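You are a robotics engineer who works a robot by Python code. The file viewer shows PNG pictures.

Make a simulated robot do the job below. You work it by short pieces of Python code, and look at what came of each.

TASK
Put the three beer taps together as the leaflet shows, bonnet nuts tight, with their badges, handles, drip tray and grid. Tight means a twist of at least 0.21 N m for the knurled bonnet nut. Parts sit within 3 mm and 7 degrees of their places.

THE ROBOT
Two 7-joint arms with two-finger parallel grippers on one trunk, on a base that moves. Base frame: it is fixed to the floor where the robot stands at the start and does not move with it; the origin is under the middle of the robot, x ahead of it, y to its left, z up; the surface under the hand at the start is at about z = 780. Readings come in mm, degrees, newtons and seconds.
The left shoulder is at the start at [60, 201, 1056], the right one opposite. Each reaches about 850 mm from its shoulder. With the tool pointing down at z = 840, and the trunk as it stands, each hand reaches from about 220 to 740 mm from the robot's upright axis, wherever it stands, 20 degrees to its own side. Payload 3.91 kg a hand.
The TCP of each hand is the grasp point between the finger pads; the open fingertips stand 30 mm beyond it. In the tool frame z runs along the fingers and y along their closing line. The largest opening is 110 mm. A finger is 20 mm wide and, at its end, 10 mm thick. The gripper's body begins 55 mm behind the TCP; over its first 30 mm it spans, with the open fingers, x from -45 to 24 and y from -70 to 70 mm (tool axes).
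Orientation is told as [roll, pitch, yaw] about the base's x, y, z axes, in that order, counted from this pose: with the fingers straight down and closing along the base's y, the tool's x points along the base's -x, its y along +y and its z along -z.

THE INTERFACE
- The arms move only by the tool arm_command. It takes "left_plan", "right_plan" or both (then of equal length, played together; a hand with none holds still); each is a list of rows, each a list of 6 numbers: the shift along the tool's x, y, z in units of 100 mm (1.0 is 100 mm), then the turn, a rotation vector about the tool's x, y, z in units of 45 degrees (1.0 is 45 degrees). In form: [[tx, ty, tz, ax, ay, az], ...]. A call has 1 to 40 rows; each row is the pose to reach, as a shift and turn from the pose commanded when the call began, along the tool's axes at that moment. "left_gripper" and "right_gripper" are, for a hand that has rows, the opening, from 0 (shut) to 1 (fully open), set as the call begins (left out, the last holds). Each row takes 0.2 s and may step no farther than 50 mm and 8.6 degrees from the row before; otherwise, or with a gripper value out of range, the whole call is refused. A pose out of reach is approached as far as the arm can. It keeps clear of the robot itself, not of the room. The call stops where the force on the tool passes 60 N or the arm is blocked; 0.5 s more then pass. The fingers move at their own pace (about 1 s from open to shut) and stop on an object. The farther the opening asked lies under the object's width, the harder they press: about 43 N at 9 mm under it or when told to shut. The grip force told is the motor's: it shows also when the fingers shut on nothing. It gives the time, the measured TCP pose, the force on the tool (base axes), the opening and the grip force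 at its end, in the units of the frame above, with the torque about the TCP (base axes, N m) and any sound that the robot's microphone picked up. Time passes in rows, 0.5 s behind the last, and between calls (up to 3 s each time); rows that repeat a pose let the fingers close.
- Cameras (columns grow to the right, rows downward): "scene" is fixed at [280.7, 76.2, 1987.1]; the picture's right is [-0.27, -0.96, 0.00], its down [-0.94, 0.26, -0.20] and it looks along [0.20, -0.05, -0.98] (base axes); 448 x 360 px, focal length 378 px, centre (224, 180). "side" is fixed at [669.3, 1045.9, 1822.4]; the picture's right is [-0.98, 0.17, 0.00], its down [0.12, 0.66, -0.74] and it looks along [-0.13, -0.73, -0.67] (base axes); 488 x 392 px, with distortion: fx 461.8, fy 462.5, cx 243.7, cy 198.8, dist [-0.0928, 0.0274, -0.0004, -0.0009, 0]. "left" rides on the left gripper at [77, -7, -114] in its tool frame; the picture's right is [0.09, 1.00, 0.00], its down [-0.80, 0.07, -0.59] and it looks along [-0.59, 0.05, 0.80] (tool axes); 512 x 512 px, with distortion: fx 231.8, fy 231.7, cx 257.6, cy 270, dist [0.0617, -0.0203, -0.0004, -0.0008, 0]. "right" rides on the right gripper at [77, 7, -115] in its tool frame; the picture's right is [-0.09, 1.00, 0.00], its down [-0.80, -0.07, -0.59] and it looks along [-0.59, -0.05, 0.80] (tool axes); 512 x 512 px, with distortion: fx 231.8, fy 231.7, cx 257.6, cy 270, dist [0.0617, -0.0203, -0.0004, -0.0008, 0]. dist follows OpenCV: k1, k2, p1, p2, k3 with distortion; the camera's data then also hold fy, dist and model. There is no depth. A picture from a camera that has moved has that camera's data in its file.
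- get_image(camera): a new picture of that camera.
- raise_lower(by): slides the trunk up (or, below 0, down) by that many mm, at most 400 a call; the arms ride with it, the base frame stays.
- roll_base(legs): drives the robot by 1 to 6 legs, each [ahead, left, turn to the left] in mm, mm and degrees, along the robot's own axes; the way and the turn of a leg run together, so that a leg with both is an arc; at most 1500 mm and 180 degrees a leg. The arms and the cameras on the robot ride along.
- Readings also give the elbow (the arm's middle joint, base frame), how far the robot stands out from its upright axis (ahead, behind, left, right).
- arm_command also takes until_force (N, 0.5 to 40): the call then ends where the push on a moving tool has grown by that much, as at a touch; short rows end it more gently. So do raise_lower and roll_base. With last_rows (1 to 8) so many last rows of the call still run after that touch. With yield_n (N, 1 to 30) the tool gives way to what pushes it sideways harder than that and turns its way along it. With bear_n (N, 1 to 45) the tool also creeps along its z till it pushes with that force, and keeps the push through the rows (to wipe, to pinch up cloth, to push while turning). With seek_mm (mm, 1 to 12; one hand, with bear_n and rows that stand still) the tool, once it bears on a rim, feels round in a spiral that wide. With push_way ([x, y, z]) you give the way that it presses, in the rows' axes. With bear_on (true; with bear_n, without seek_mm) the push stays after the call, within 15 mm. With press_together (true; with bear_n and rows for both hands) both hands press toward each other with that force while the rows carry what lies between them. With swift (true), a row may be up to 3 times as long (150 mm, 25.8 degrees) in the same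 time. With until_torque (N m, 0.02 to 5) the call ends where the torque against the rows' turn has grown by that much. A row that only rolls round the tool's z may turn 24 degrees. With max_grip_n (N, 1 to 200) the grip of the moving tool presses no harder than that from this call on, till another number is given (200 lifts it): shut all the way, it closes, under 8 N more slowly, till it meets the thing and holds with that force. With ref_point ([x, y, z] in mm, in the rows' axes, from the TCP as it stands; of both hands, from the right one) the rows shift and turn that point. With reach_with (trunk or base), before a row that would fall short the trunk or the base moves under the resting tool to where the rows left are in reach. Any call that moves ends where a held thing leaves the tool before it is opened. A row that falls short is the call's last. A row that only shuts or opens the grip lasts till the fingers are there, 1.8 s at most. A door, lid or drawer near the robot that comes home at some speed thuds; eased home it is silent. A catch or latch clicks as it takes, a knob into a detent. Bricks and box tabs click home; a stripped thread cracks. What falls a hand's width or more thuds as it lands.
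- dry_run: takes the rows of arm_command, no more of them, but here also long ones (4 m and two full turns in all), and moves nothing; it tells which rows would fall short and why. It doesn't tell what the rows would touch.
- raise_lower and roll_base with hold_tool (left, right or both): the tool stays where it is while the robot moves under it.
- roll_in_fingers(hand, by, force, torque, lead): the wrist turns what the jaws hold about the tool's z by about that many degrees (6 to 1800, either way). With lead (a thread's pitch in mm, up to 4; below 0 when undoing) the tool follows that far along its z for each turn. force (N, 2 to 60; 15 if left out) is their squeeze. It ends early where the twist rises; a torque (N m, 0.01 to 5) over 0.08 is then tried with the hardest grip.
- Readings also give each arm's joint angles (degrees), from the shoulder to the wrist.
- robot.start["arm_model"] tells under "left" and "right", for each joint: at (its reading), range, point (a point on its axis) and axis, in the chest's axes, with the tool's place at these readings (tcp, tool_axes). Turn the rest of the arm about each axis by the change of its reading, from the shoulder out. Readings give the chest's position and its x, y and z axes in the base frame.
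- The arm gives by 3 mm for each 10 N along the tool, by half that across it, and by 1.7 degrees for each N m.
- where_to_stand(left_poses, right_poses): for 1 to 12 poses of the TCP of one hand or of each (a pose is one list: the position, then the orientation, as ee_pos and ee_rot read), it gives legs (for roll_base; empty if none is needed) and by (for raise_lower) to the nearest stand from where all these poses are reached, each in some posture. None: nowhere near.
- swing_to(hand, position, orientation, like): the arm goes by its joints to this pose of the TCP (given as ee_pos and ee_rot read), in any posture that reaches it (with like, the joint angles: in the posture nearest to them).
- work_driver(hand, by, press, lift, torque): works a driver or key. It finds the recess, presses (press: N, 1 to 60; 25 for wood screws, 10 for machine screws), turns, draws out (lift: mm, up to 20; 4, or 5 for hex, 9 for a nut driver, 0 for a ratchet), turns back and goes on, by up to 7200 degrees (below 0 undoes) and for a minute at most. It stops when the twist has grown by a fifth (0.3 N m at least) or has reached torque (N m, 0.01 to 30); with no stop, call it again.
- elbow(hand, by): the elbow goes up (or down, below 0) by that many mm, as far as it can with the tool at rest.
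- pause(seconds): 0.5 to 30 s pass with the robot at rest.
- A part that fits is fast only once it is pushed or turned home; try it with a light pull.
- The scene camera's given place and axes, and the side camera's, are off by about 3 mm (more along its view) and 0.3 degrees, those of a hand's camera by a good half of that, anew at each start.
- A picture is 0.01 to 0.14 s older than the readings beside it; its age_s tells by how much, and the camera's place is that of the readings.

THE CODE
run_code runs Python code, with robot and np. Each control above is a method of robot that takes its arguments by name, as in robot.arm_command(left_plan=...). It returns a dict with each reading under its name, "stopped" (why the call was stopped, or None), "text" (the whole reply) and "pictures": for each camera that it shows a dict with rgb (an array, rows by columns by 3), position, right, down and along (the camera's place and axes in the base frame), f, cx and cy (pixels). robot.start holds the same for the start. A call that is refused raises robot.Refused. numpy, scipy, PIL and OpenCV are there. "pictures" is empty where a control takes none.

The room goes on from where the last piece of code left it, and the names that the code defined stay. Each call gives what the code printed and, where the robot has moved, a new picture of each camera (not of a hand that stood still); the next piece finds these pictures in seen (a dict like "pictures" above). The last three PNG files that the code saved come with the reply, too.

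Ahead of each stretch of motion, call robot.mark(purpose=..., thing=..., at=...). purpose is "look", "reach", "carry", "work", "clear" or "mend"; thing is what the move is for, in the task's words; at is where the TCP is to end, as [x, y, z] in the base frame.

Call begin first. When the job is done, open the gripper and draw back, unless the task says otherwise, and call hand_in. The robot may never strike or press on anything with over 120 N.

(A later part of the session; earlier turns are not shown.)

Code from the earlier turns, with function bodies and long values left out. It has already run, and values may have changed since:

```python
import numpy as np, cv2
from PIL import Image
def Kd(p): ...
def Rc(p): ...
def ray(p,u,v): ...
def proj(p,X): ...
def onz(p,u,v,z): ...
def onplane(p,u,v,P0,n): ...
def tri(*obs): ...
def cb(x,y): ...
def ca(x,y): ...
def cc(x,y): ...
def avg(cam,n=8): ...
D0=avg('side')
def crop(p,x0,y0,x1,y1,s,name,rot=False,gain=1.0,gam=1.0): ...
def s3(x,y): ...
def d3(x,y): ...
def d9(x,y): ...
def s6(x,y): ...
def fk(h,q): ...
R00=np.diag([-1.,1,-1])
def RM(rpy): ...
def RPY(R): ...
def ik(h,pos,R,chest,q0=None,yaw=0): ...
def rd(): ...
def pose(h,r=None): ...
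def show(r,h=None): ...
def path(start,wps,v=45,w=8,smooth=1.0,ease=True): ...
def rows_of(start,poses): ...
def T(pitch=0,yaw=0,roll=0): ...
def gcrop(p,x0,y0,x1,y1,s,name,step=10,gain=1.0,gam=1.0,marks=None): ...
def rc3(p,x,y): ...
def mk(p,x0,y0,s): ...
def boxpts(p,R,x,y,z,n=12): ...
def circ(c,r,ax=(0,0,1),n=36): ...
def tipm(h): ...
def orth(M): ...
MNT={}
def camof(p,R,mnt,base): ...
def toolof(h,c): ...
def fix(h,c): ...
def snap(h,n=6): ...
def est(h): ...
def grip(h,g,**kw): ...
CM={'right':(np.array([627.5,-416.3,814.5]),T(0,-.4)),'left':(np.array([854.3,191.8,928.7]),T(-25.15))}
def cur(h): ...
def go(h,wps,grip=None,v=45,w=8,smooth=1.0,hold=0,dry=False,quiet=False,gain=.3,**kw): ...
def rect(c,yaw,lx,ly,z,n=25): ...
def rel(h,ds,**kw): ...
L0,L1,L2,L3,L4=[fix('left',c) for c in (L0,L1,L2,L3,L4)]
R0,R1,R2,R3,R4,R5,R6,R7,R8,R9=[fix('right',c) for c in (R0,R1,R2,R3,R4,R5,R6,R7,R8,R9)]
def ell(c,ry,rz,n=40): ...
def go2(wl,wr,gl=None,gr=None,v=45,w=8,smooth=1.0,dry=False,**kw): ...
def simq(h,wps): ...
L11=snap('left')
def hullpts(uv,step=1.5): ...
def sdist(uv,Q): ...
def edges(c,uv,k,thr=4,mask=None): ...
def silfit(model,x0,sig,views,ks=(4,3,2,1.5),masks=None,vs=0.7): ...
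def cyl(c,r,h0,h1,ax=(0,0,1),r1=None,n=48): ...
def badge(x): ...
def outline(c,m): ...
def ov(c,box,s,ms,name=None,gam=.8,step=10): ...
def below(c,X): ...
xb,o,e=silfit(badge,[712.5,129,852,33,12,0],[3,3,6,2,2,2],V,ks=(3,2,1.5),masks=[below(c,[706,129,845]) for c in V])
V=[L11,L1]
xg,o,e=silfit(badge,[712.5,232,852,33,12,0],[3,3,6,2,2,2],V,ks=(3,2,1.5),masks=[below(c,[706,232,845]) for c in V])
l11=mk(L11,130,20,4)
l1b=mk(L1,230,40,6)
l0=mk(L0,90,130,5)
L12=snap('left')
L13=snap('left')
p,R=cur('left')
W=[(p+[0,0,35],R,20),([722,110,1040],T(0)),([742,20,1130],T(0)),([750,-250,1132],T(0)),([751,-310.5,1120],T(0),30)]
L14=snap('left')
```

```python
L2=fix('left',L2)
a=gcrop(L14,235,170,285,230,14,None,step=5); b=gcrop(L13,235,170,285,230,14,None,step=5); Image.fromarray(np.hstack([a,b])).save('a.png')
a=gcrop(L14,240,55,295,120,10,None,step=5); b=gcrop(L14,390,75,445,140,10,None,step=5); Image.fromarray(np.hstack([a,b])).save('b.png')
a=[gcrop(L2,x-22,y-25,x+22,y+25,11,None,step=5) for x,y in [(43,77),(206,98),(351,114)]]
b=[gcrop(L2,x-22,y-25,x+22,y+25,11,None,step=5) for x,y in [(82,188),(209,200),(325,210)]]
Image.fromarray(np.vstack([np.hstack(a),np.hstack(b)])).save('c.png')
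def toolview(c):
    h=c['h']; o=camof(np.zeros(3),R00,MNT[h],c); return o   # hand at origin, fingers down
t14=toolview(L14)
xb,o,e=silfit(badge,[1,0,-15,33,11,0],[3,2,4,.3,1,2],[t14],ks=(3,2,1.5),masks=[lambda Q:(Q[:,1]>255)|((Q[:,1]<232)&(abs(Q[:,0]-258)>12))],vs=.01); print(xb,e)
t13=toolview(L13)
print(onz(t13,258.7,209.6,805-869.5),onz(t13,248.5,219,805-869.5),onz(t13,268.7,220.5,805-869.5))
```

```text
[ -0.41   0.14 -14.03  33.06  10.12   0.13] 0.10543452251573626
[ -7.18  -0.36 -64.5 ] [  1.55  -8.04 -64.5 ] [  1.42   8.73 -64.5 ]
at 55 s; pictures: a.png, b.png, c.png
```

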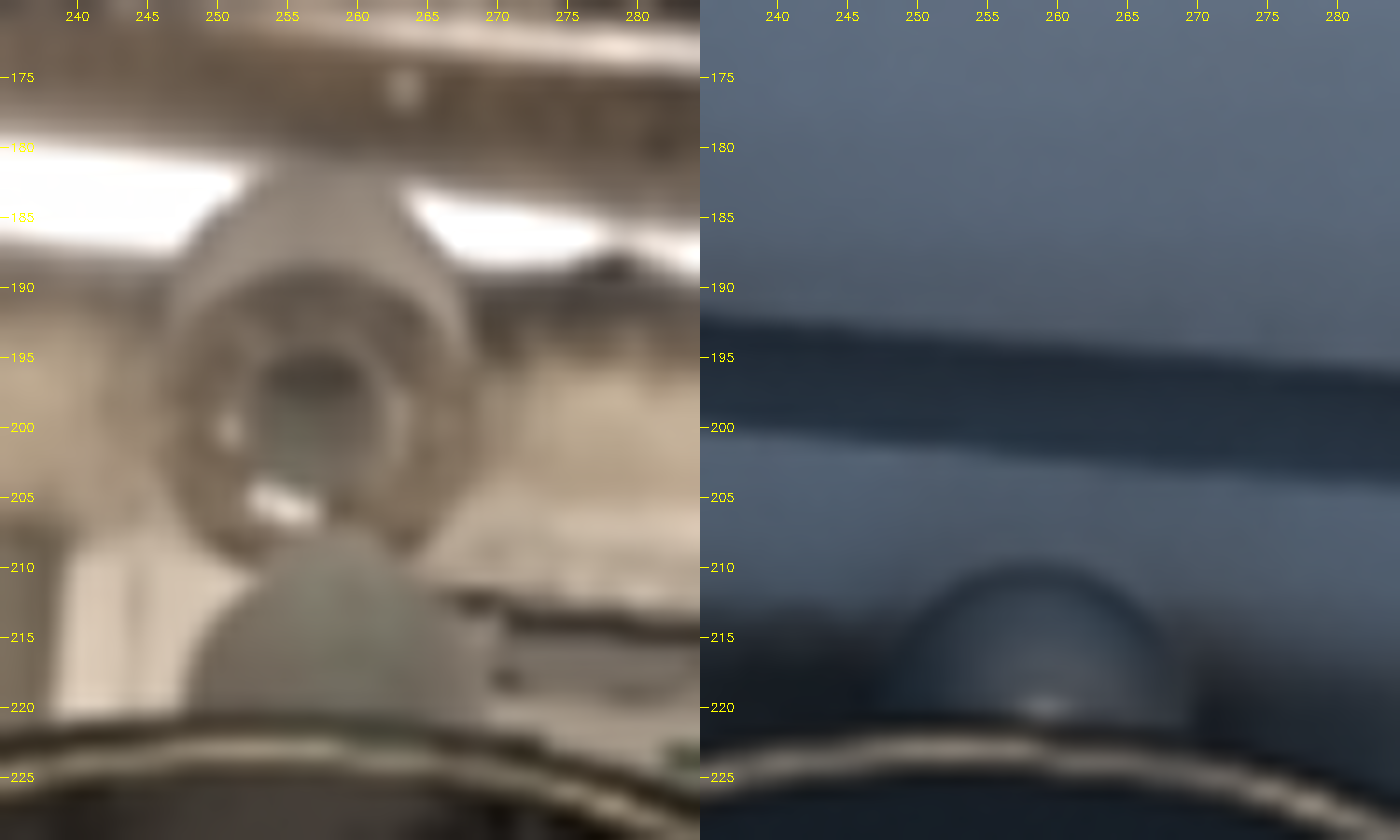

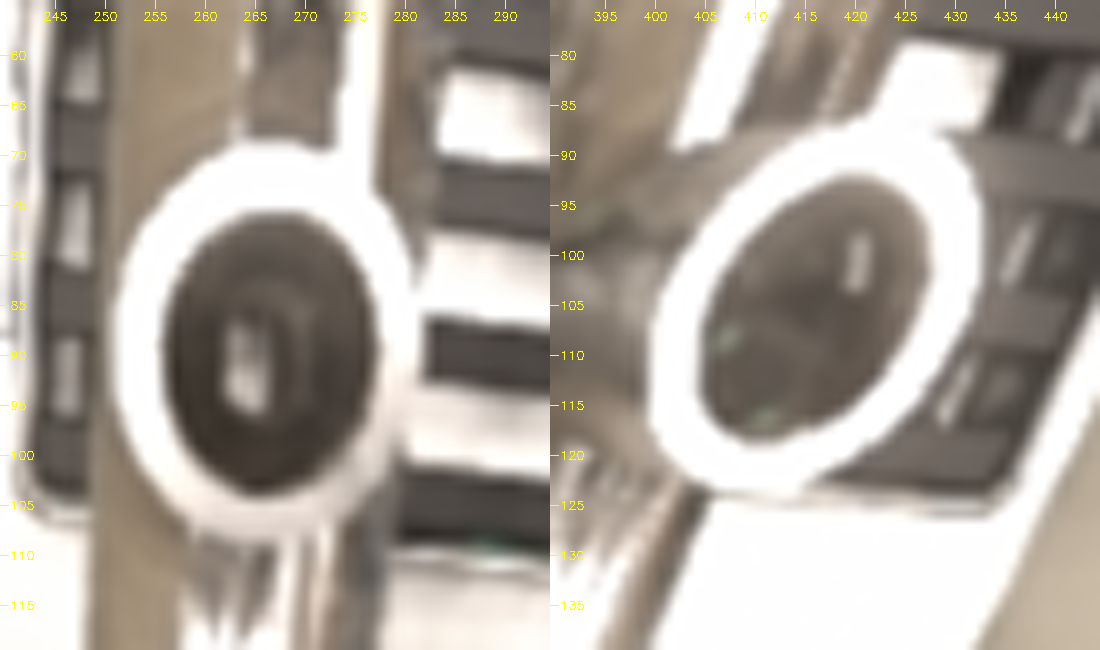

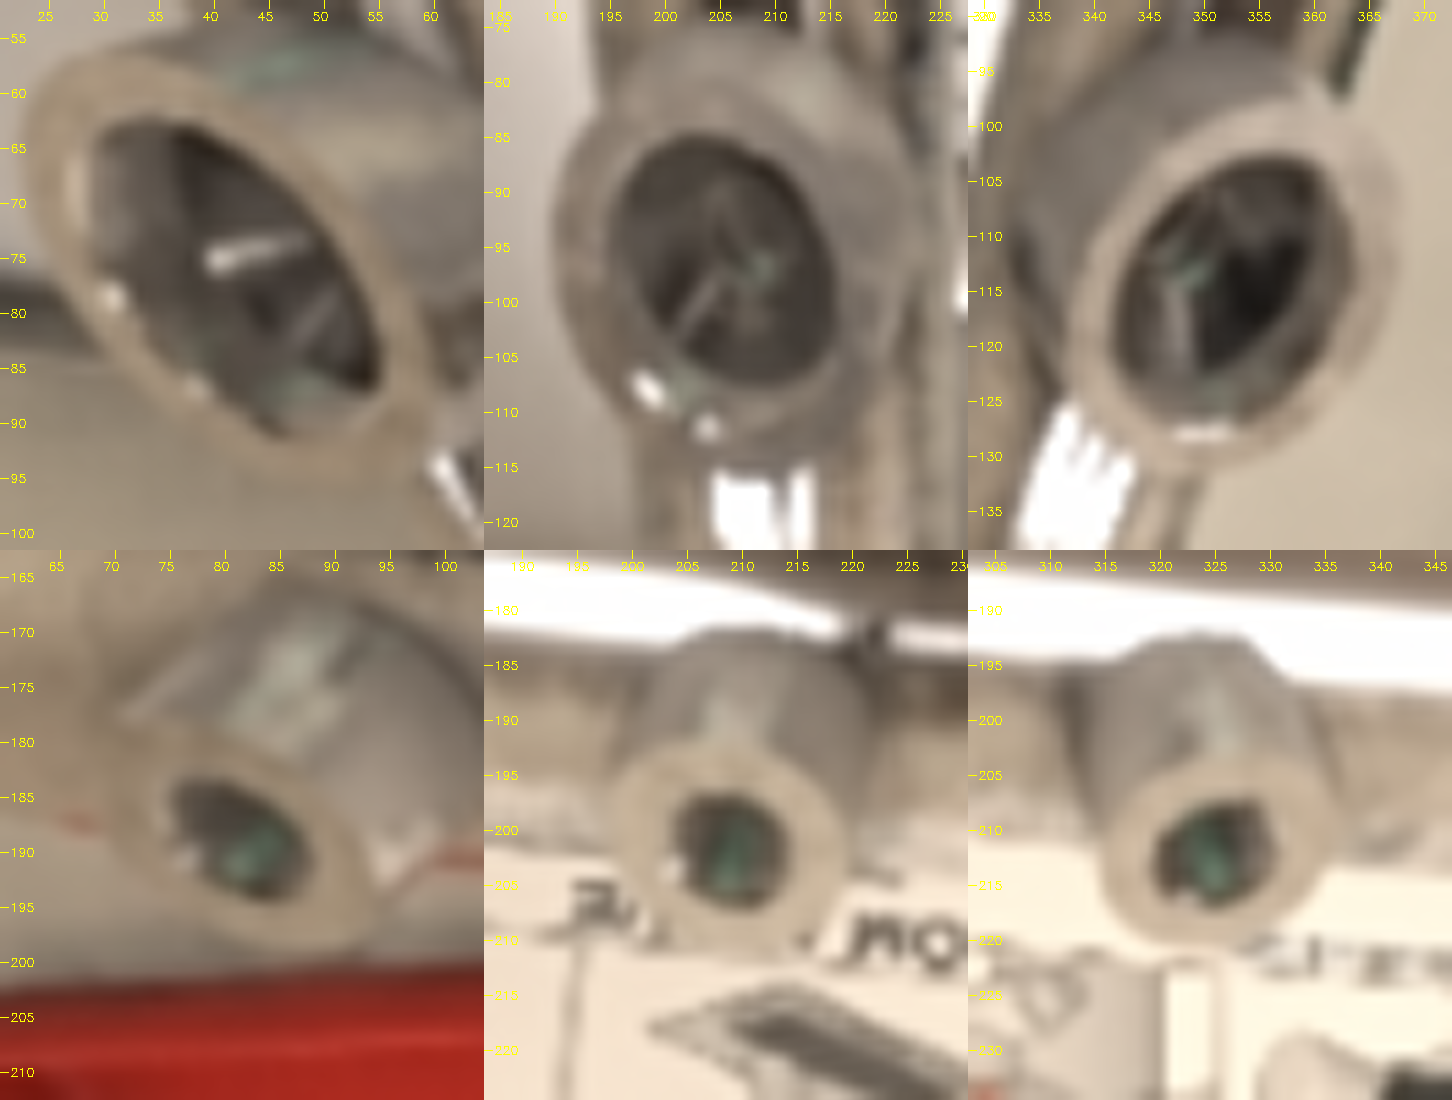

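```python
OB={'s3':[(L14,257,200),(L2,81.3,189.2)],'s2':[(L14,382,210.8),(L2,208.8,201.9)],'s1':[(L2,325,212.2)],
    'b3':[(L14,266.3,89.6),(L2,41.2,77.2)],'b2':[(L14,415.9,105.3),(L2,204.9,96.8)],'b1':[(L2,352.7,115.3)]}
for k,o in OB.items():
    if len(o)>1: print(k,*tri(*o))
for z in (1016,1018,1020): print(z,[onz(*o,z) for k in('s3','s2','s1') for o in OB[k]])
for z in (995,997,999): print(z,[onz(*o,z) for k in('b3','b2','b1') for o in OB[k]])
print('pin tip',[onz(t14,258,207.6,z) for z in(-80,-83,-86)])
print('hole r',onz(L14,252.3,199.5,1018),onz(L14,262,200,1018),onz(L14,246.3,199,1018),onz(L14,267.7,201,1018))
print('bonnet r',onz(L14,255.6,89,997),onz(L14,277.2,90,997),onz(L14,250.8,88,997),onz(L14,281.3,90,997))
```

```text
s3 [ 751.26 -310.85 1019.38] [0.17 0.17]
s2 [ 751.65 -190.92 1019.67] [0.23 0.23]
b3 [ 671.   -310.52 1002.15] [0.05 0.05]
b2 [ 670.84 -190.35 1001.59] [0.62 0.62]
1016 [array([ 752.3, -310.8, 1016. ]), array([ 753.62, -313.46, 1016.  ]), array([ 753.21, -188.62, 1016.  ]), array([ 753.75, -191.69, 1016.  ]), array([ 754.14,  -69.98, 1016.  ])]
1018 [array([ 751.58, -310.87, 1018.  ]), array([ 752.33, -311.91, 1018.  ]), array([ 752.48, -189.8 , 1018.  ]), array([ 752.46, -191.29, 1018.  ]), array([ 752.85,  -70.74, 1018.  ])]
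1020 [array([ 750.87, -310.93, 1020.  ]), array([ 751.05, -310.36, 1020.  ]), array([ 751.76, -190.98, 1020.  ]), array([ 751.18, -190.9 , 1020.  ]), array([ 751.55,  -71.5 , 1020.  ])]
995 [array([ 670.85, -310.32,  995.  ]), array([ 672.74, -315.6 ,  995.  ]), array([ 671.35, -186.49,  995.  ]), array([ 671.78, -191.7 ,  995.  ]), array([673.3 , -68.47, 995.  ])]
997 [array([ 670.88, -310.38,  997.  ]), array([ 672.27, -314.17,  997.  ]), array([ 671.37, -187.58,  997.  ]), array([ 671.31, -191.34,  997.  ]), array([672.82, -69.17, 997.  ])]
999 [array([ 670.91, -310.45,  999.  ]), array([ 671.79, -312.75,  999.  ]), array([ 671.39, -188.68,  999.  ]), array([ 670.85, -190.98,  999.  ]), array([672.34, -69.88, 999.  ])]
pin tip [array([ -2.74,  -0.5 , -80.  ]), array([ -1.58,  -0.39, -83.  ]), array([ -0.41,  -0.28, -86.  ])]
hole r [ 751.5  -315.33 1018.  ] [ 751.17 -306.16 1018.  ] [ 751.53 -320.99 1018.  ] [ 751.65 -300.68 1018.  ]
bonnet r [ 671.27 -318.88  997.  ] [ 670.37 -301.73  997.  ] [ 671.01 -322.71  997.  ] [ 670.1  -298.48  997.  ]
at 55 s; pictures: none, as the robot has not moved
```

```python
def rel(h,ds,**kw):
    CM[h]=est(h); p,R=CM[h]; W=[]
    for d in ds: W.append((p+np.array(d[:3],float),R)+((d[3],) if len(d)>3 else ()))
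    return go(h,W,**kw)
rel('left',[(-2.2,-1.3,-8,8),(-2.2,-1.3,-14,6)])
L15=snap('left'); print(L15['tool'][0])
gcrop(L15,235,180,285,230,14,'a.png',step=5)
gcrop(L15,240,55,295,120,10,'b.png',step=5)
```

```text
left pos [749.2, -311.3, 1106.5] rot [0.1, 0.0, 0.3] F [-0.1, 0.6, 0.0] T [-0.01, 0.03, 0.0] open 66.0 grip 43.5
  t 56.2 stopped None ["left joints allow a turn about the tool's z of: [210.0, -150.0]"]
  est-cmd [-0.38 -1.33  1.67] [0.02 0.06 0.07]
[ 750.28 -312.87 1107.01]
at 56 s; pictures: scene, left, side, a.png, b.png
```

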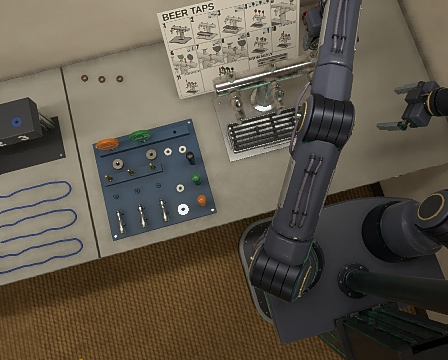

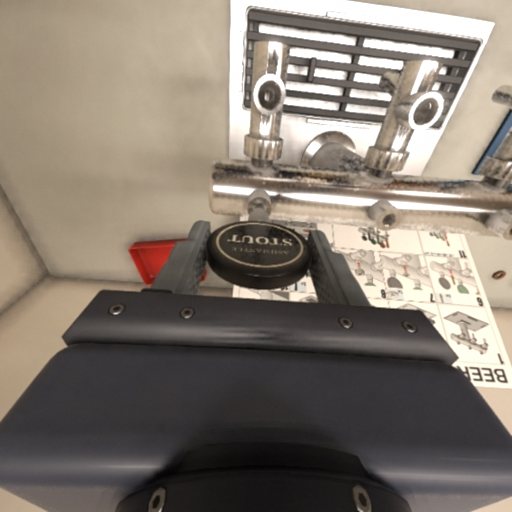

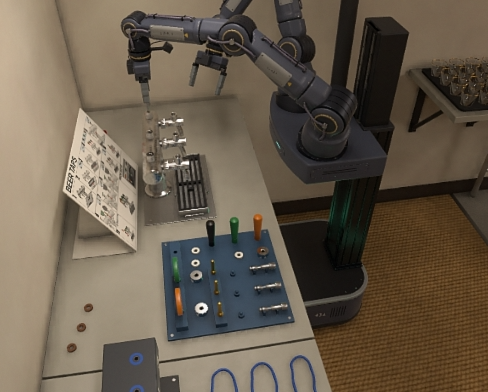

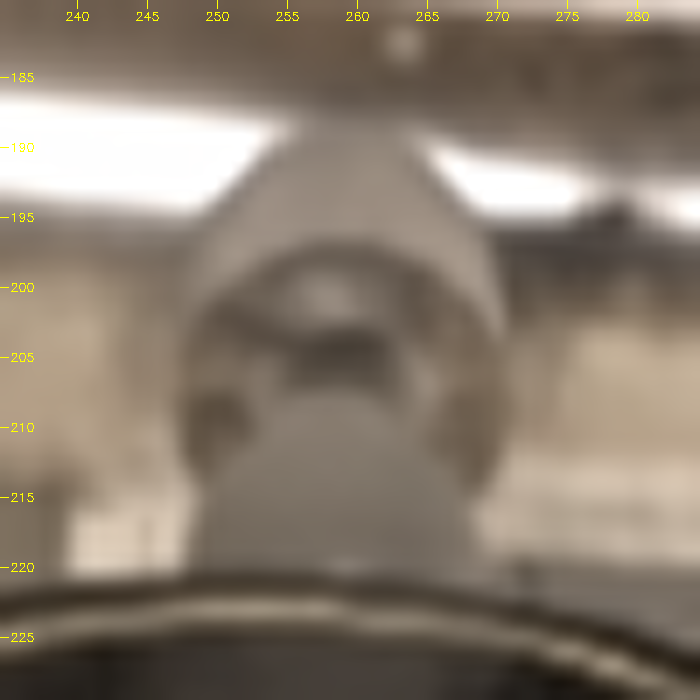

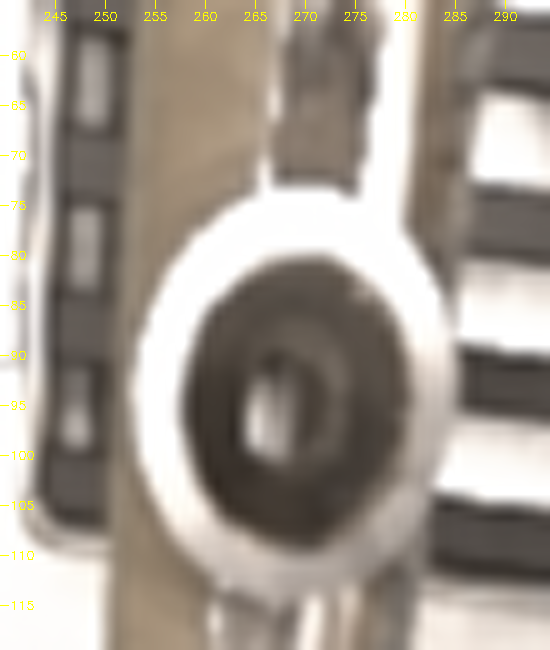

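```python
s=onz(L15,258.9,208.3,1019.5); b=onz(L15,269.3,94.7,1002); print(s,b,s-L15['tool'][0],b-L15['tool'][0]+[80.1,-.4,0])
d=(s+b+[80.1,-.4,0])/2-L15['tool'][0]-[.4,.1,0]; print(d)
d=np.clip(d,-1.5,1.5)
rel('left',[(d[0],d[1],-3,3),(d[0],d[1],-28,3)],until_force=6)
L16=snap('left'); print(L16['tool'][0])
gcrop(L16,225,180,295,240,12,'a.png',step=5)
gcrop(avg('side',6),125,70,185,130,12,'b.png',gam=.8)
```

```text
[ 751.03 -312.05 1019.5 ] [ 670.9  -311.52 1002.  ] [  0.75   0.83 -87.51] [   0.73    0.95 -105.01]
[  0.34   0.79 -96.26]
left pos [750.0, -311.2, 1081.5] rot [0.1, 0.1, 0.3] F [-2.8, 1.7, 0.2] T [-0.01, 0.04, 0.0] open 66.0 grip 43.3
  t 59.1 stopped stopped in row 11 (left hand): the force on the tool changed by as much as was asked; the commanded pose now lies on the row's line, as far along as the tool got ["left joints allow a turn about the tool's z of: [210.0, -150.0]", 'heard: snap', "stopped in row 11 (left hand): the force on the tool changed by as much as was asked; the commanded pose now lies on the row's line, as far along as the tool got"]
  est-cmd [-0.25 -0.26  3.37] [-0.02  0.1   0.02]
[ 749.65 -311.9  1082.76]
at 59 s; pictures: scene, left, side, a.png, b.png
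```

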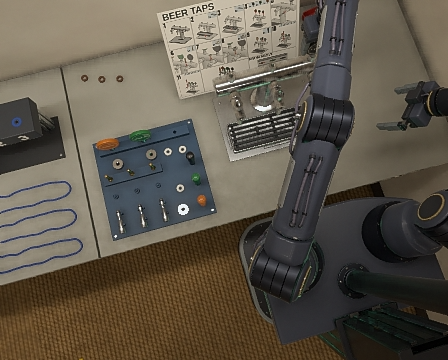

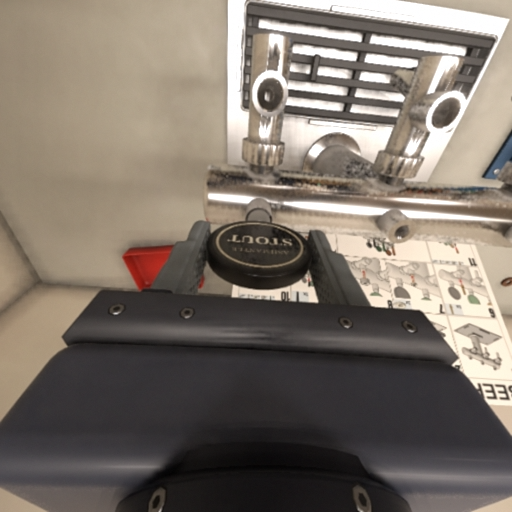

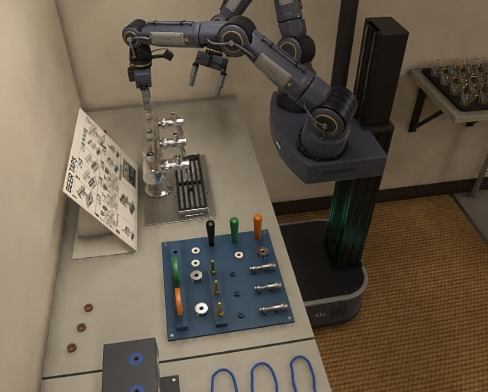

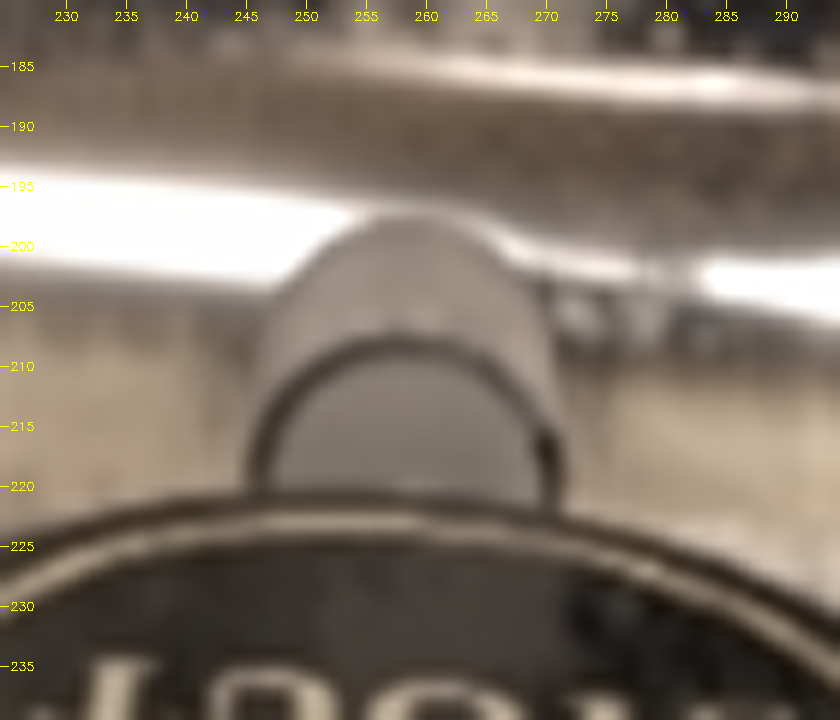

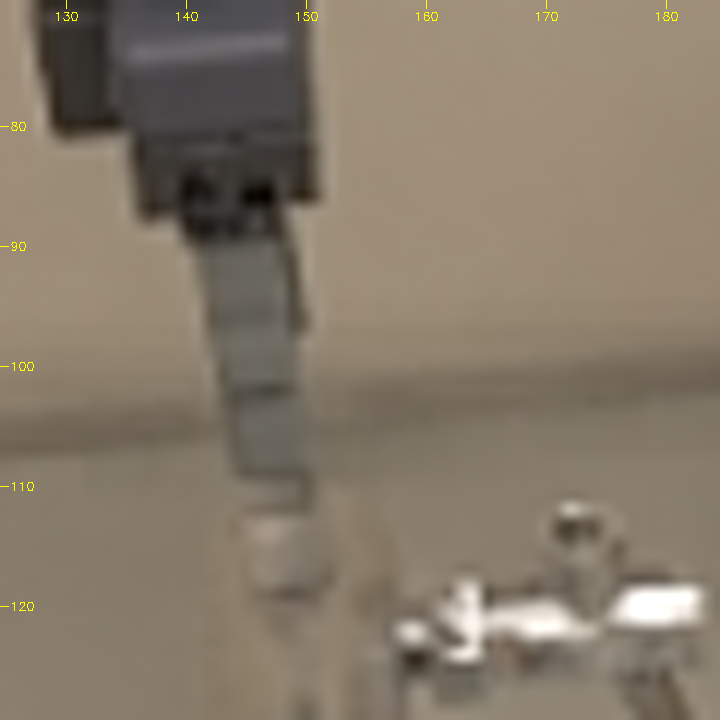

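```python
V=[L11,L12]
xg,o,e=silfit(badge,[712.5,233,855,33,10.1,0],[2,2,1,.1,.3,2],V,ks=(4,3,2,1.5),masks=[below(c,[706,232,845]) for c in V]); print(xg,o,e)
robot.mark(purpose='clear',thing='black badge',at=[715,-308,1090])
CM['left']=est('left'); p,R=CM['left']
go('left',[(p+[0,0,.6],R,.3),(p+[-35,2,8],T(0),20)],grip=.75,quiet=True)
robot.mark(purpose='reach',thing='green badge',at=[712,xg[1],868])
go('left',[([712,-20,1085],T(0)),([712,190,990],T(0)),([712,xg[1],925],T(0,-.5)),([712,xg[1],868],T(0,-.5),25)])
L17=snap('left'); t=toolview(L17)
bmask=[lambda Q:(Q[:,1]>255)|((Q[:,1]<232)&(abs(Q[:,0]-258)>12))]
x,o,e=silfit(badge,[0,0,-14,33,10.1,0],[3,3,3,.1,.3,2],[t],ks=(4,3,2,1.5),masks=bmask,vs=.01); print(x,e)
ov(t,(170,160,512,300),4,[badge(x)],'a.png')
```

```text
[712.99 232.57 857.05  33.07   7.95  -0.23] [[-0.44  0.33  0.81]
 [ 0.64 -0.44 -0.1 ]] 0.21592373090770423
left pos [713.7, 230.6, 865.4] rot [-0.3, -0.1, -0.4] F [-0.7, 0.5, -0.1] T [0.01, -0.02, 0.0] open 82.0 grip 0.1
  t 65.2 stopped None ["left joints allow a turn about the tool's z of: [160.0, -230.0]"]
  est-cmd [ 1.48 -1.76 -2.29] [-0.25 -0.18  0.09]
[ -0.65   2.8  -12.12  33.01   9.99  -2.25] 0.19209151903704152
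at 65 s; pictures: scene, left, side, a.png
```

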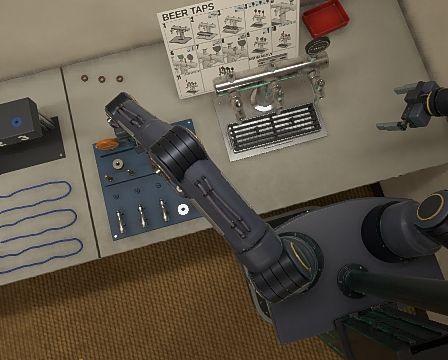

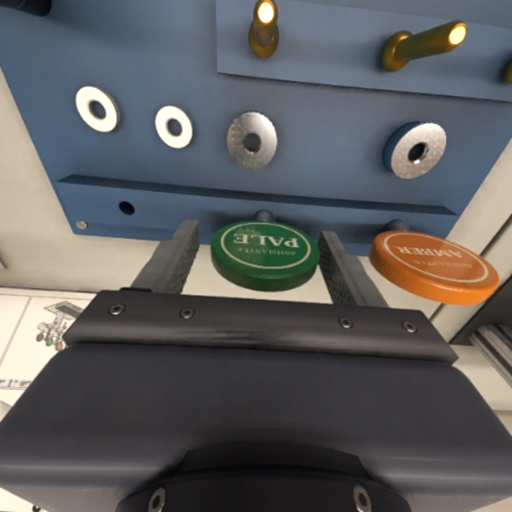

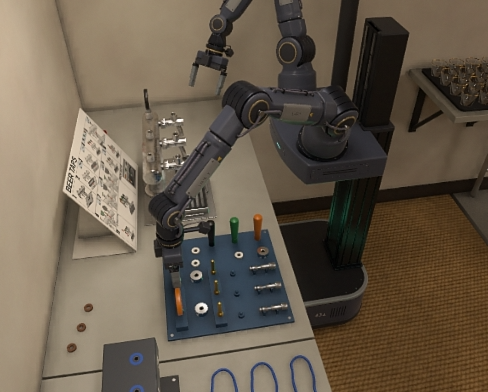

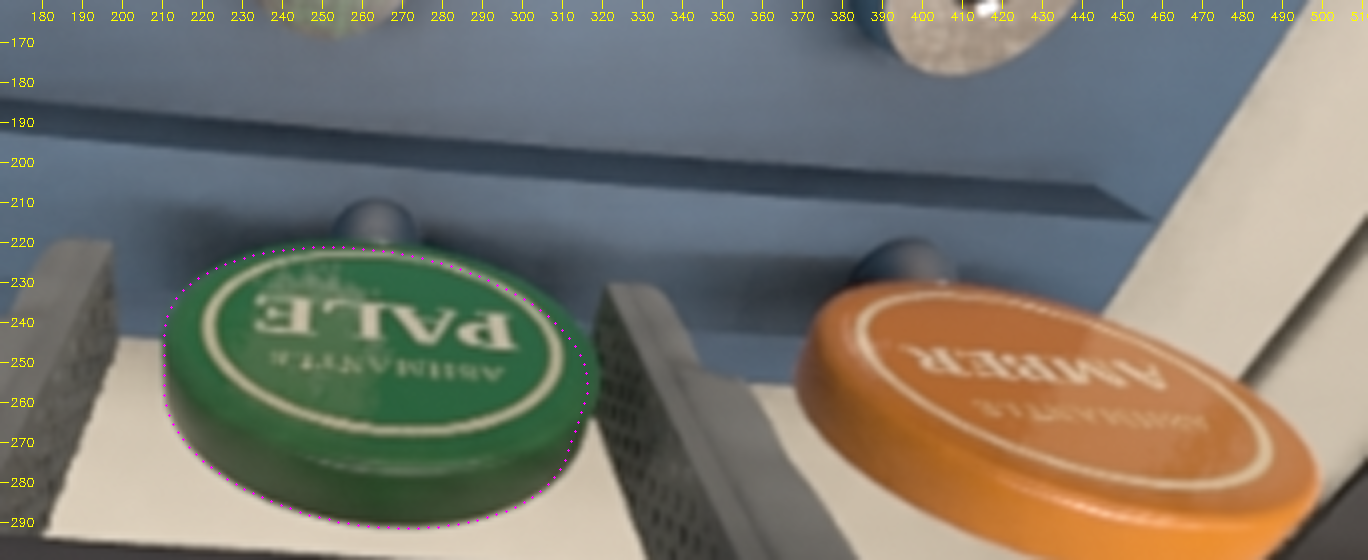

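```python
rel('left',[(0,3.3,1,5)],smooth=.01,quiet=True)
grip('left',0)
L18=snap('left')
robot.mark(purpose='carry',thing='green badge',at=[751,-191,1082])
p,R=est('left'); CM['left']=(p,R)
W=[(p+[0,0,35],R,20),([722,200,1040],T(0)),([742,30,1130],T(0)),([750,-150,1128],T(0)),([750,-191.5,1120],T(0),30),([750,-191.5,1110],T(0),12)]
go('left',W)
L19=snap('left'); print(L19['tool'][0]); t=toolview(L19)
x,o,e=silfit(badge,[0,0,-13,33,10.1,0],[3,3,3,.1,.3,2],[t],ks=(3,2,1.5),masks=bmask,vs=.01); print(x,e)
a=gcrop(L19,235,180,285,230,14,None,step=5); b=gcrop(L19,240,60,295,130,10,None,step=5); Image.fromarray(np.hstack([a,b])).save('a.png')
```

```text
left pos [714.2, 234.5, 867.3] rot [-0.2, -0.1, -0.6] F [-0.3, 0.7, -0.5] T [-0.03, -0.05, 0.04] open 66.3 grip 42.6
  t 67.0 stopped None ["left joints allow a turn about the tool's z of: [160.0, -230.0]"]
left pos [749.4, -193.9, 1107.5] rot [0.0, 0.2, -0.2] F [0.6, 0.2, -0.8] T [0.0, 0.03, 0.0] open 66.3 grip 42.8
  t 71.0 stopped None ["left joints allow a turn about the tool's z of: [210.0, -170.0]"]
  est-cmd [-0.34 -2.74 -2.62] [-0.01  0.23 -0.22]
[ 749.91 -194.57 1107.25]
[ -2.27   0.67 -11.    33.02   9.17   3.03] 0.26583815897936347
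at 71 s; pictures: scene, left, side, a.png
```

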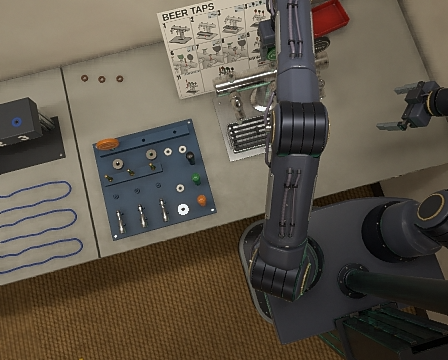

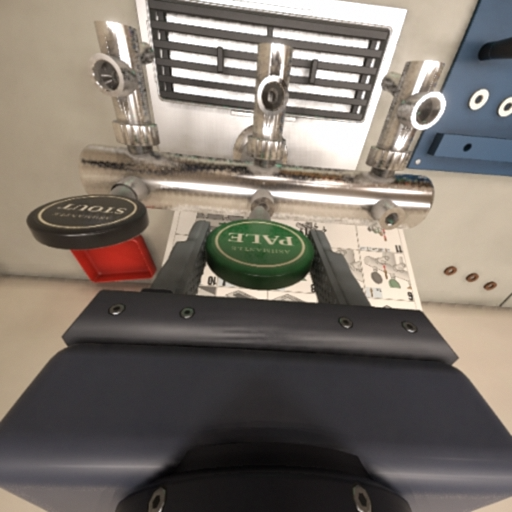

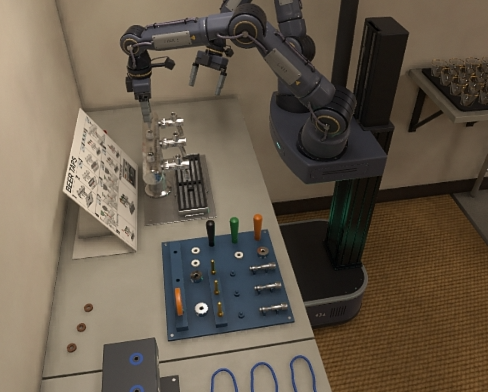

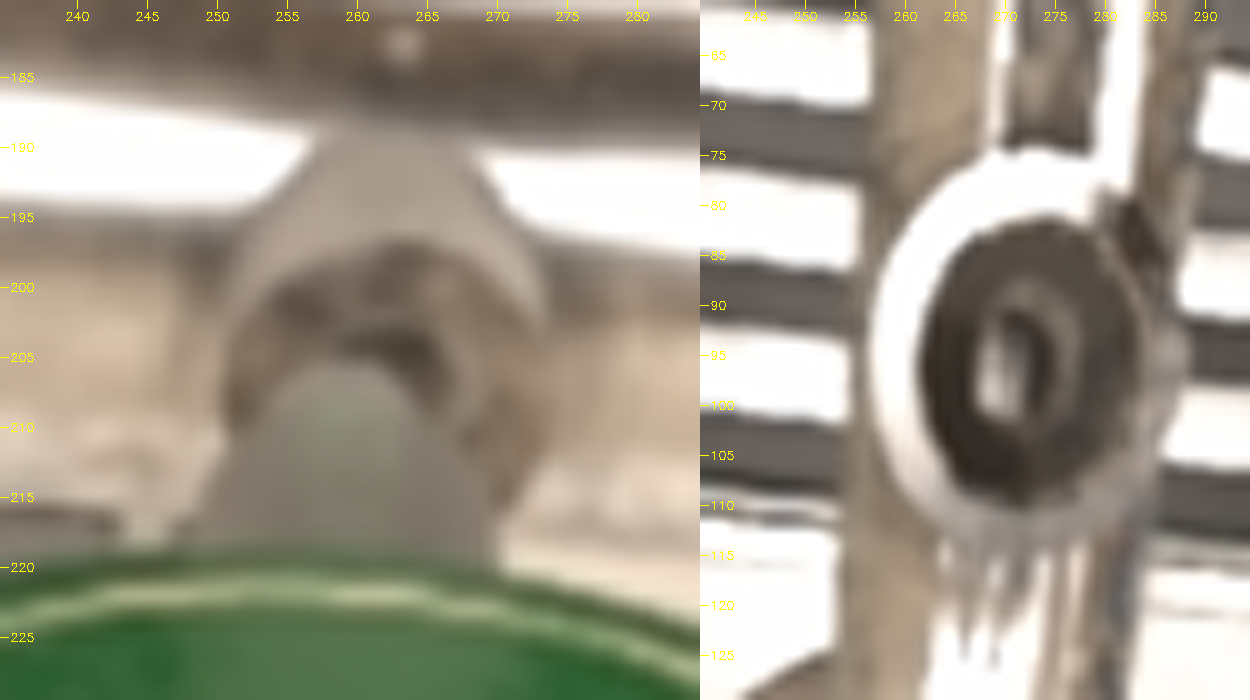

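```python
s=onz(L19,262,208.6,1019.5); b=onz(L19,272.5,95.8,1002); tp=L19['tool'][0]; print(s-tp,b-tp+[80.1,-.4,0])
pin=onz(t,259,205.2,-81)-onz(t14,258,207.6,-83)+[0,.2,0]; print(pin)
pinw=L19['tool'][1]@R00@np.array([pin[0],pin[1],-81]); print(pinw)
d=(s+b+[80.1,-.4,0])/2-tp-pinw; print(d)
rel('left',[(d[0],d[1],-2,3),(d[0],d[1],-4,2)],quiet=True)
L20=snap('left'); print(L20['tool'][0])
a=gcrop(L20,235,180,285,230,14,None,step=5); b=gcrop(L20,240,60,295,130,10,None,step=5); Image.fromarray(np.hstack([a,b])).save('a.png')
```

```text
[  0.51   3.43 -87.75] [   0.7     3.69 -105.25]
[-2.99  0.8   2.  ]
[ -3.35   0.78 -80.99]
[  3.95   2.78 -15.51]
[ 754.59 -188.64 1104.97]
at 73 s; pictures: scene, left, side, a.png
```

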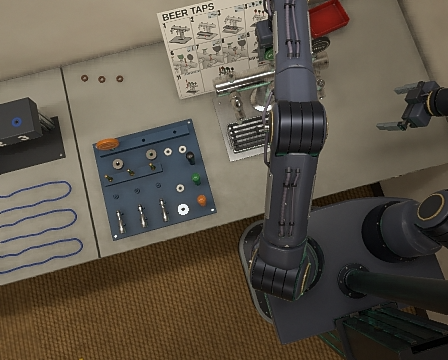

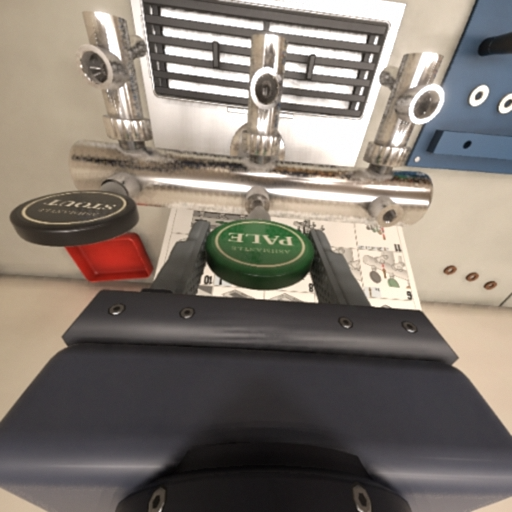

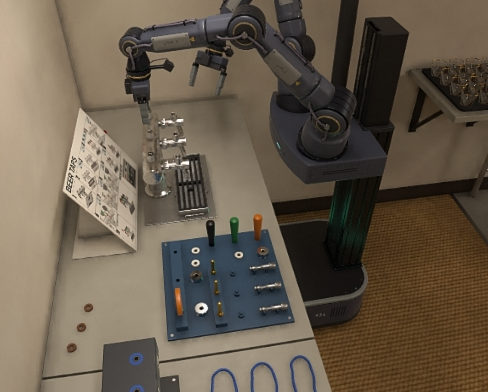

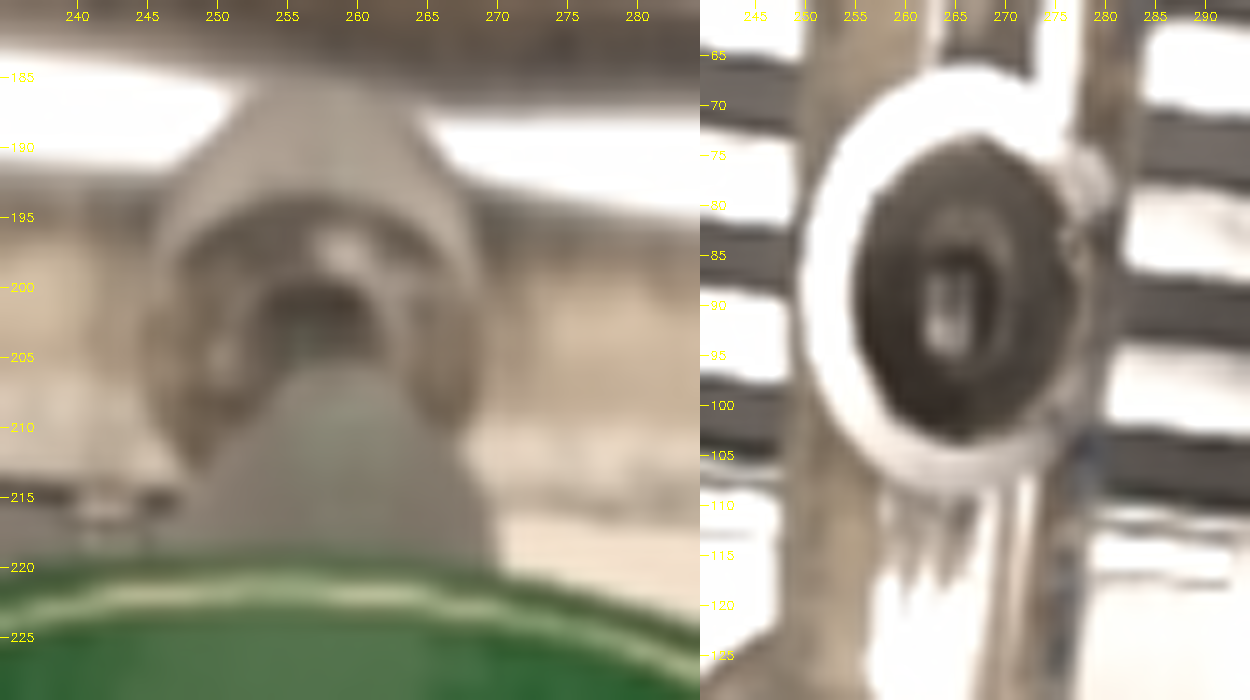

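```python
s=onz(L20,256.8,205.2,1019.5); b=onz(L20,266,88.4,1002); tp=L20['tool'][0]; print(s-tp,b-tp+[80.1,-.4,0])
pinw=L20['tool'][1]@R00@np.array([pin[0],pin[1],-81])
d=(s+b+[80.1,-.4,0])/2-tp-pinw; print(d)
d*=.8
rel('left',[(d[0],d[1],-2,2),(d[0],d[1],-29,3)],until_force=7)
L21=snap('left'); print(L21['tool'][0])
gcrop(L21,225,180,295,240,12,'a.png',step=5)
```

```text
[ -2.96  -1.55 -85.47] [  -2.89   -1.6  -102.97]
[  0.3   -2.39 -13.23]
left pos [753.6, -189.4, 1078.8] rot [-0.3, 0.1, -0.2] F [-1.6, 0.0, 4.5] T [-0.03, 0.03, 0.01] open 66.3 grip 42.8
  t 75.2 stopped None ["left joints allow a turn about the tool's z of: [210.0, -170.0]", 'heard: snap']
  est-cmd [-0.73  0.93  2.6 ] [-0.26 -0.13  0.04]
[ 753.21 -190.4  1078.37]
at 75 s; pictures: scene, left, side, a.png
```

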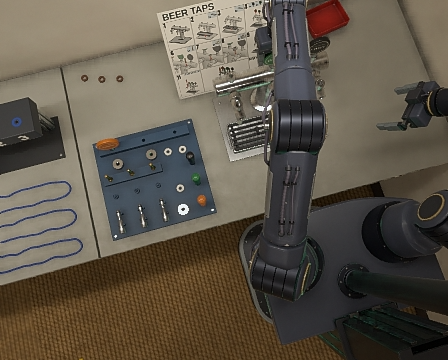

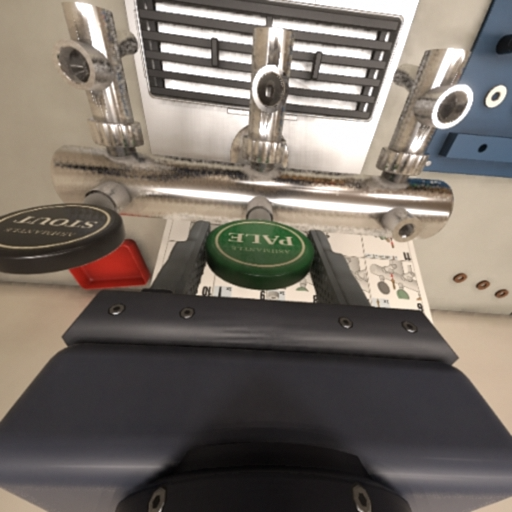

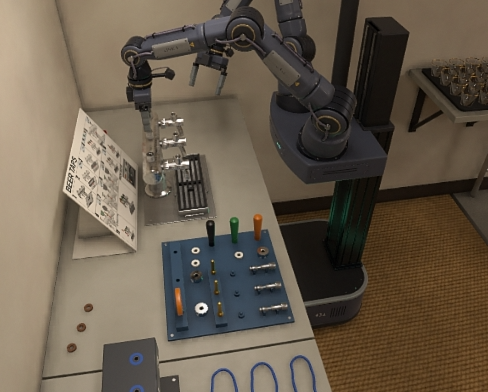

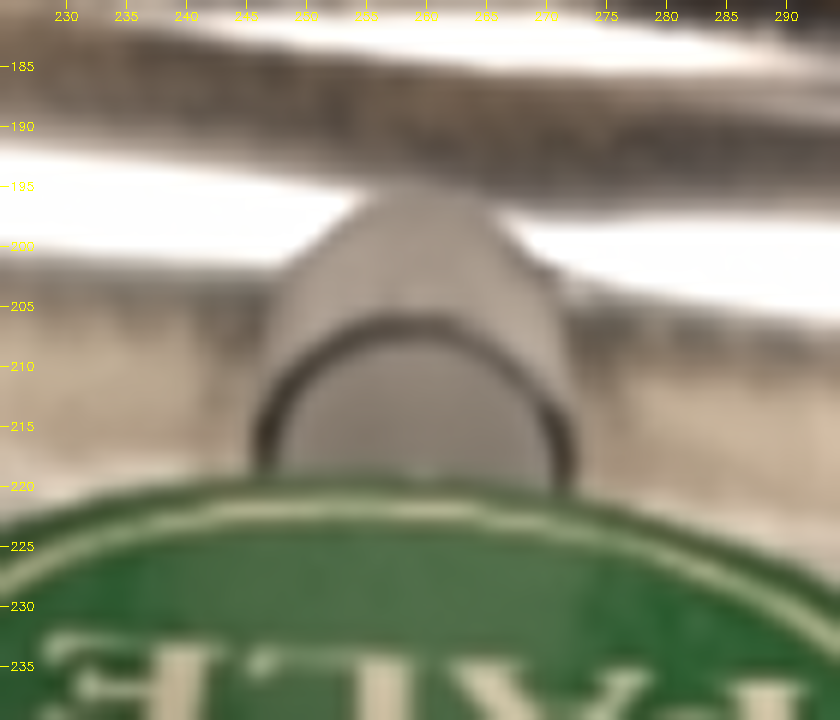

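```python
V=[L17,L18]
xo,o,e=silfit(badge,[712.5,337.5,855,33,10.1,0],[2,3,1,.1,.3,2],V,ks=(5,4,3,2,1.5),masks=[below(c,[706,337,845]) for c in V]); print(xo,o,e)
robot.mark(purpose='clear',thing='green badge',at=[718,-188,1088])
CM['left']=est('left'); p,R=CM['left']
go('left',[(p+[0,0,2],R,1),(p+[-37,2,10],T(0),20)],grip=.75,quiet=True)
robot.mark(purpose='reach',thing='orange badge',at=[712,xo[1],868])
go('left',[([712,0,1085],T(0)),([711,290,990],T(0)),([711,xo[1]+1,930],T(0,-.5)),([711,xo[1]+1,895],T(0,-.5),25)])
L22=snap('left'); t=toolview(L22)
x,o,e=silfit(badge,[1,0,-39,33,10.1,0],[3,3,2,.1,.3,2],[t],ks=(4,3,2,1.5),masks=[lambda Q:(Q[:,1]>235)|((Q[:,1]<220)&(abs(Q[:,0]-258)>14))],vs=.01); print(x,e)
ov(t,(170,160,350,300),6,[badge(x)],'a.png')
```

```text
[711.87 338.21 856.45  33.03   9.26   0.6 ] [[-0.76 -0.43  0.1 ]
 [ 0.46  0.54  0.22]] 0.23396569334488504
left pos [711.1, 341.7, 895.5] rot [0.3, -0.1, -0.3] F [0.1, 0.1, 0.1] T [0.0, 0.01, 0.01] open 82.1 grip 0.1
  t 82.3 stopped None ["left joints allow a turn about the tool's z of: [140.0, -220.0]"]
  est-cmd [0.37 2.5  1.36] [ 0.31 -0.16  0.23]
[  1.41  -2.96 -39.48  33.     8.46   0.23] 0.13786616221074155
at 82 s; pictures: scene, left, side, a.png
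```

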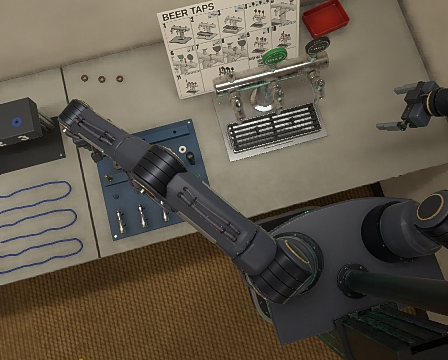

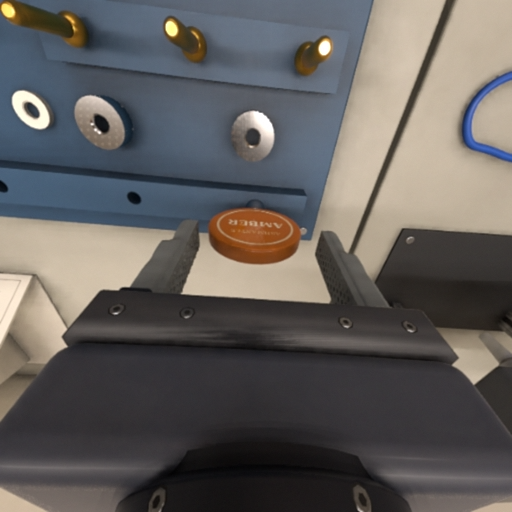

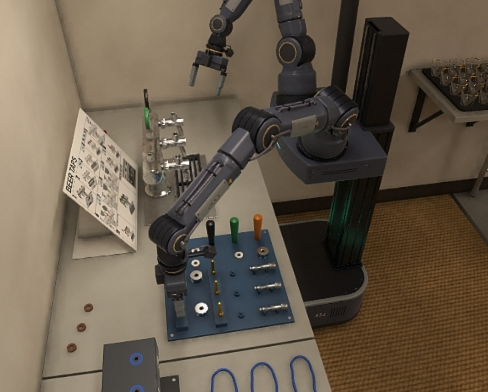

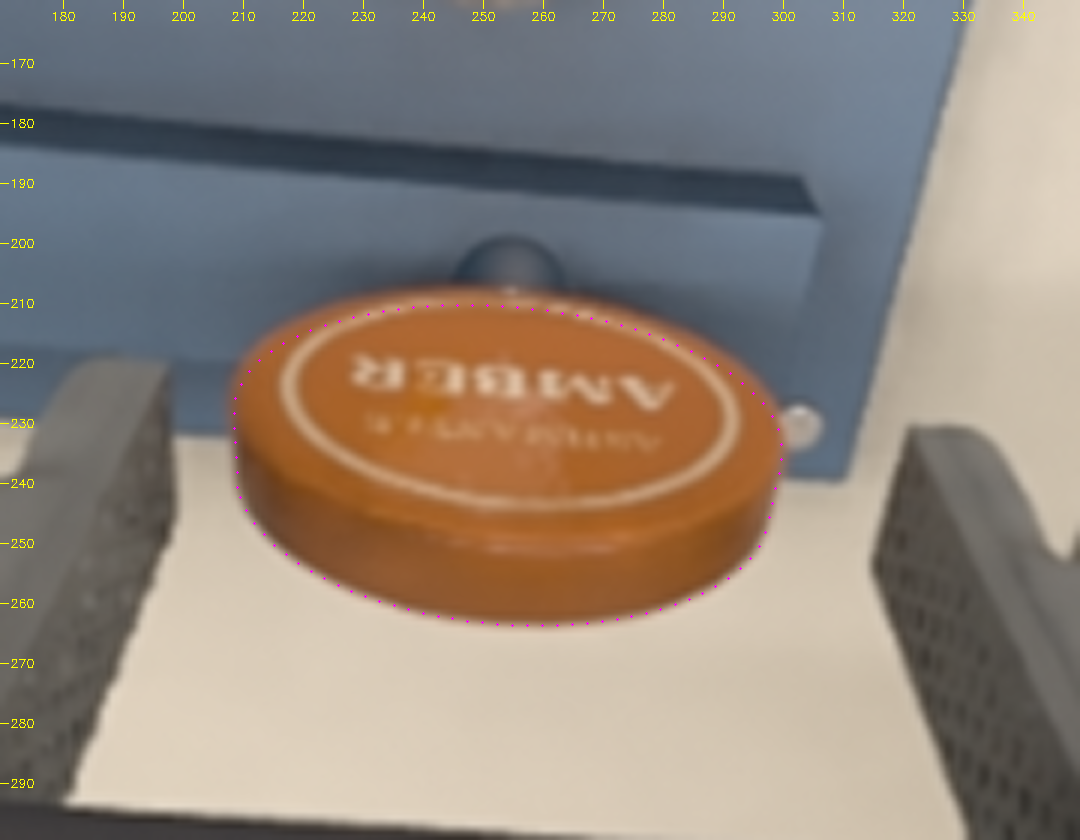

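```python
rel('left',[(0.5,-2.3,-26,14)],quiet=True)
grip('left',0)
L23=snap('left')
robot.mark(purpose='carry',thing='orange badge',at=[751.6,-71,1082])
p,R=est('left'); CM['left']=(p,R)
W=[(p+[0,0,35],R,20),([722,280,1030],T(0)),([742,80,1130],T(0)),([750,-30,1130],T(0)),([751,-69.5,1122],T(0),30),([751,-69.5,1112],T(0),12)]
go('left',W)
L24=snap('left'); print(L24['tool'][0]); t=toolview(L24)
a=gcrop(L24,235,180,285,230,14,None,step=5); b=gcrop(L24,240,60,295,130,10,None,step=5); Image.fromarray(np.hstack([a,b])).save('a.png')
```

```text
left pos [713.2, 336.2, 868.5] rot [0.2, 0.0, -0.3] F [-0.5, 0.5, -0.6] T [-0.01, -0.02, -0.01] open 66.0 grip 42.3
  t 84.6 stopped None ["left joints allow a turn about the tool's z of: [140.0, -220.0]"]
left pos [746.1, -70.0, 1111.9] rot [-0.1, 0.1, -0.4] F [-1.2, 0.0, -1.2] T [0.01, 0.01, 0.0] open 66.0 grip 42.9
  t 88.9 stopped None ["left joints allow a turn about the tool's z of: [200.0, -190.0]"]
  est-cmd [-5.18 -0.54 -0.  ] [-0.08  0.05 -0.34]
[ 745.54  -70.07 1112.1 ]
at 89 s; pictures: scene, left, side, a.png
```

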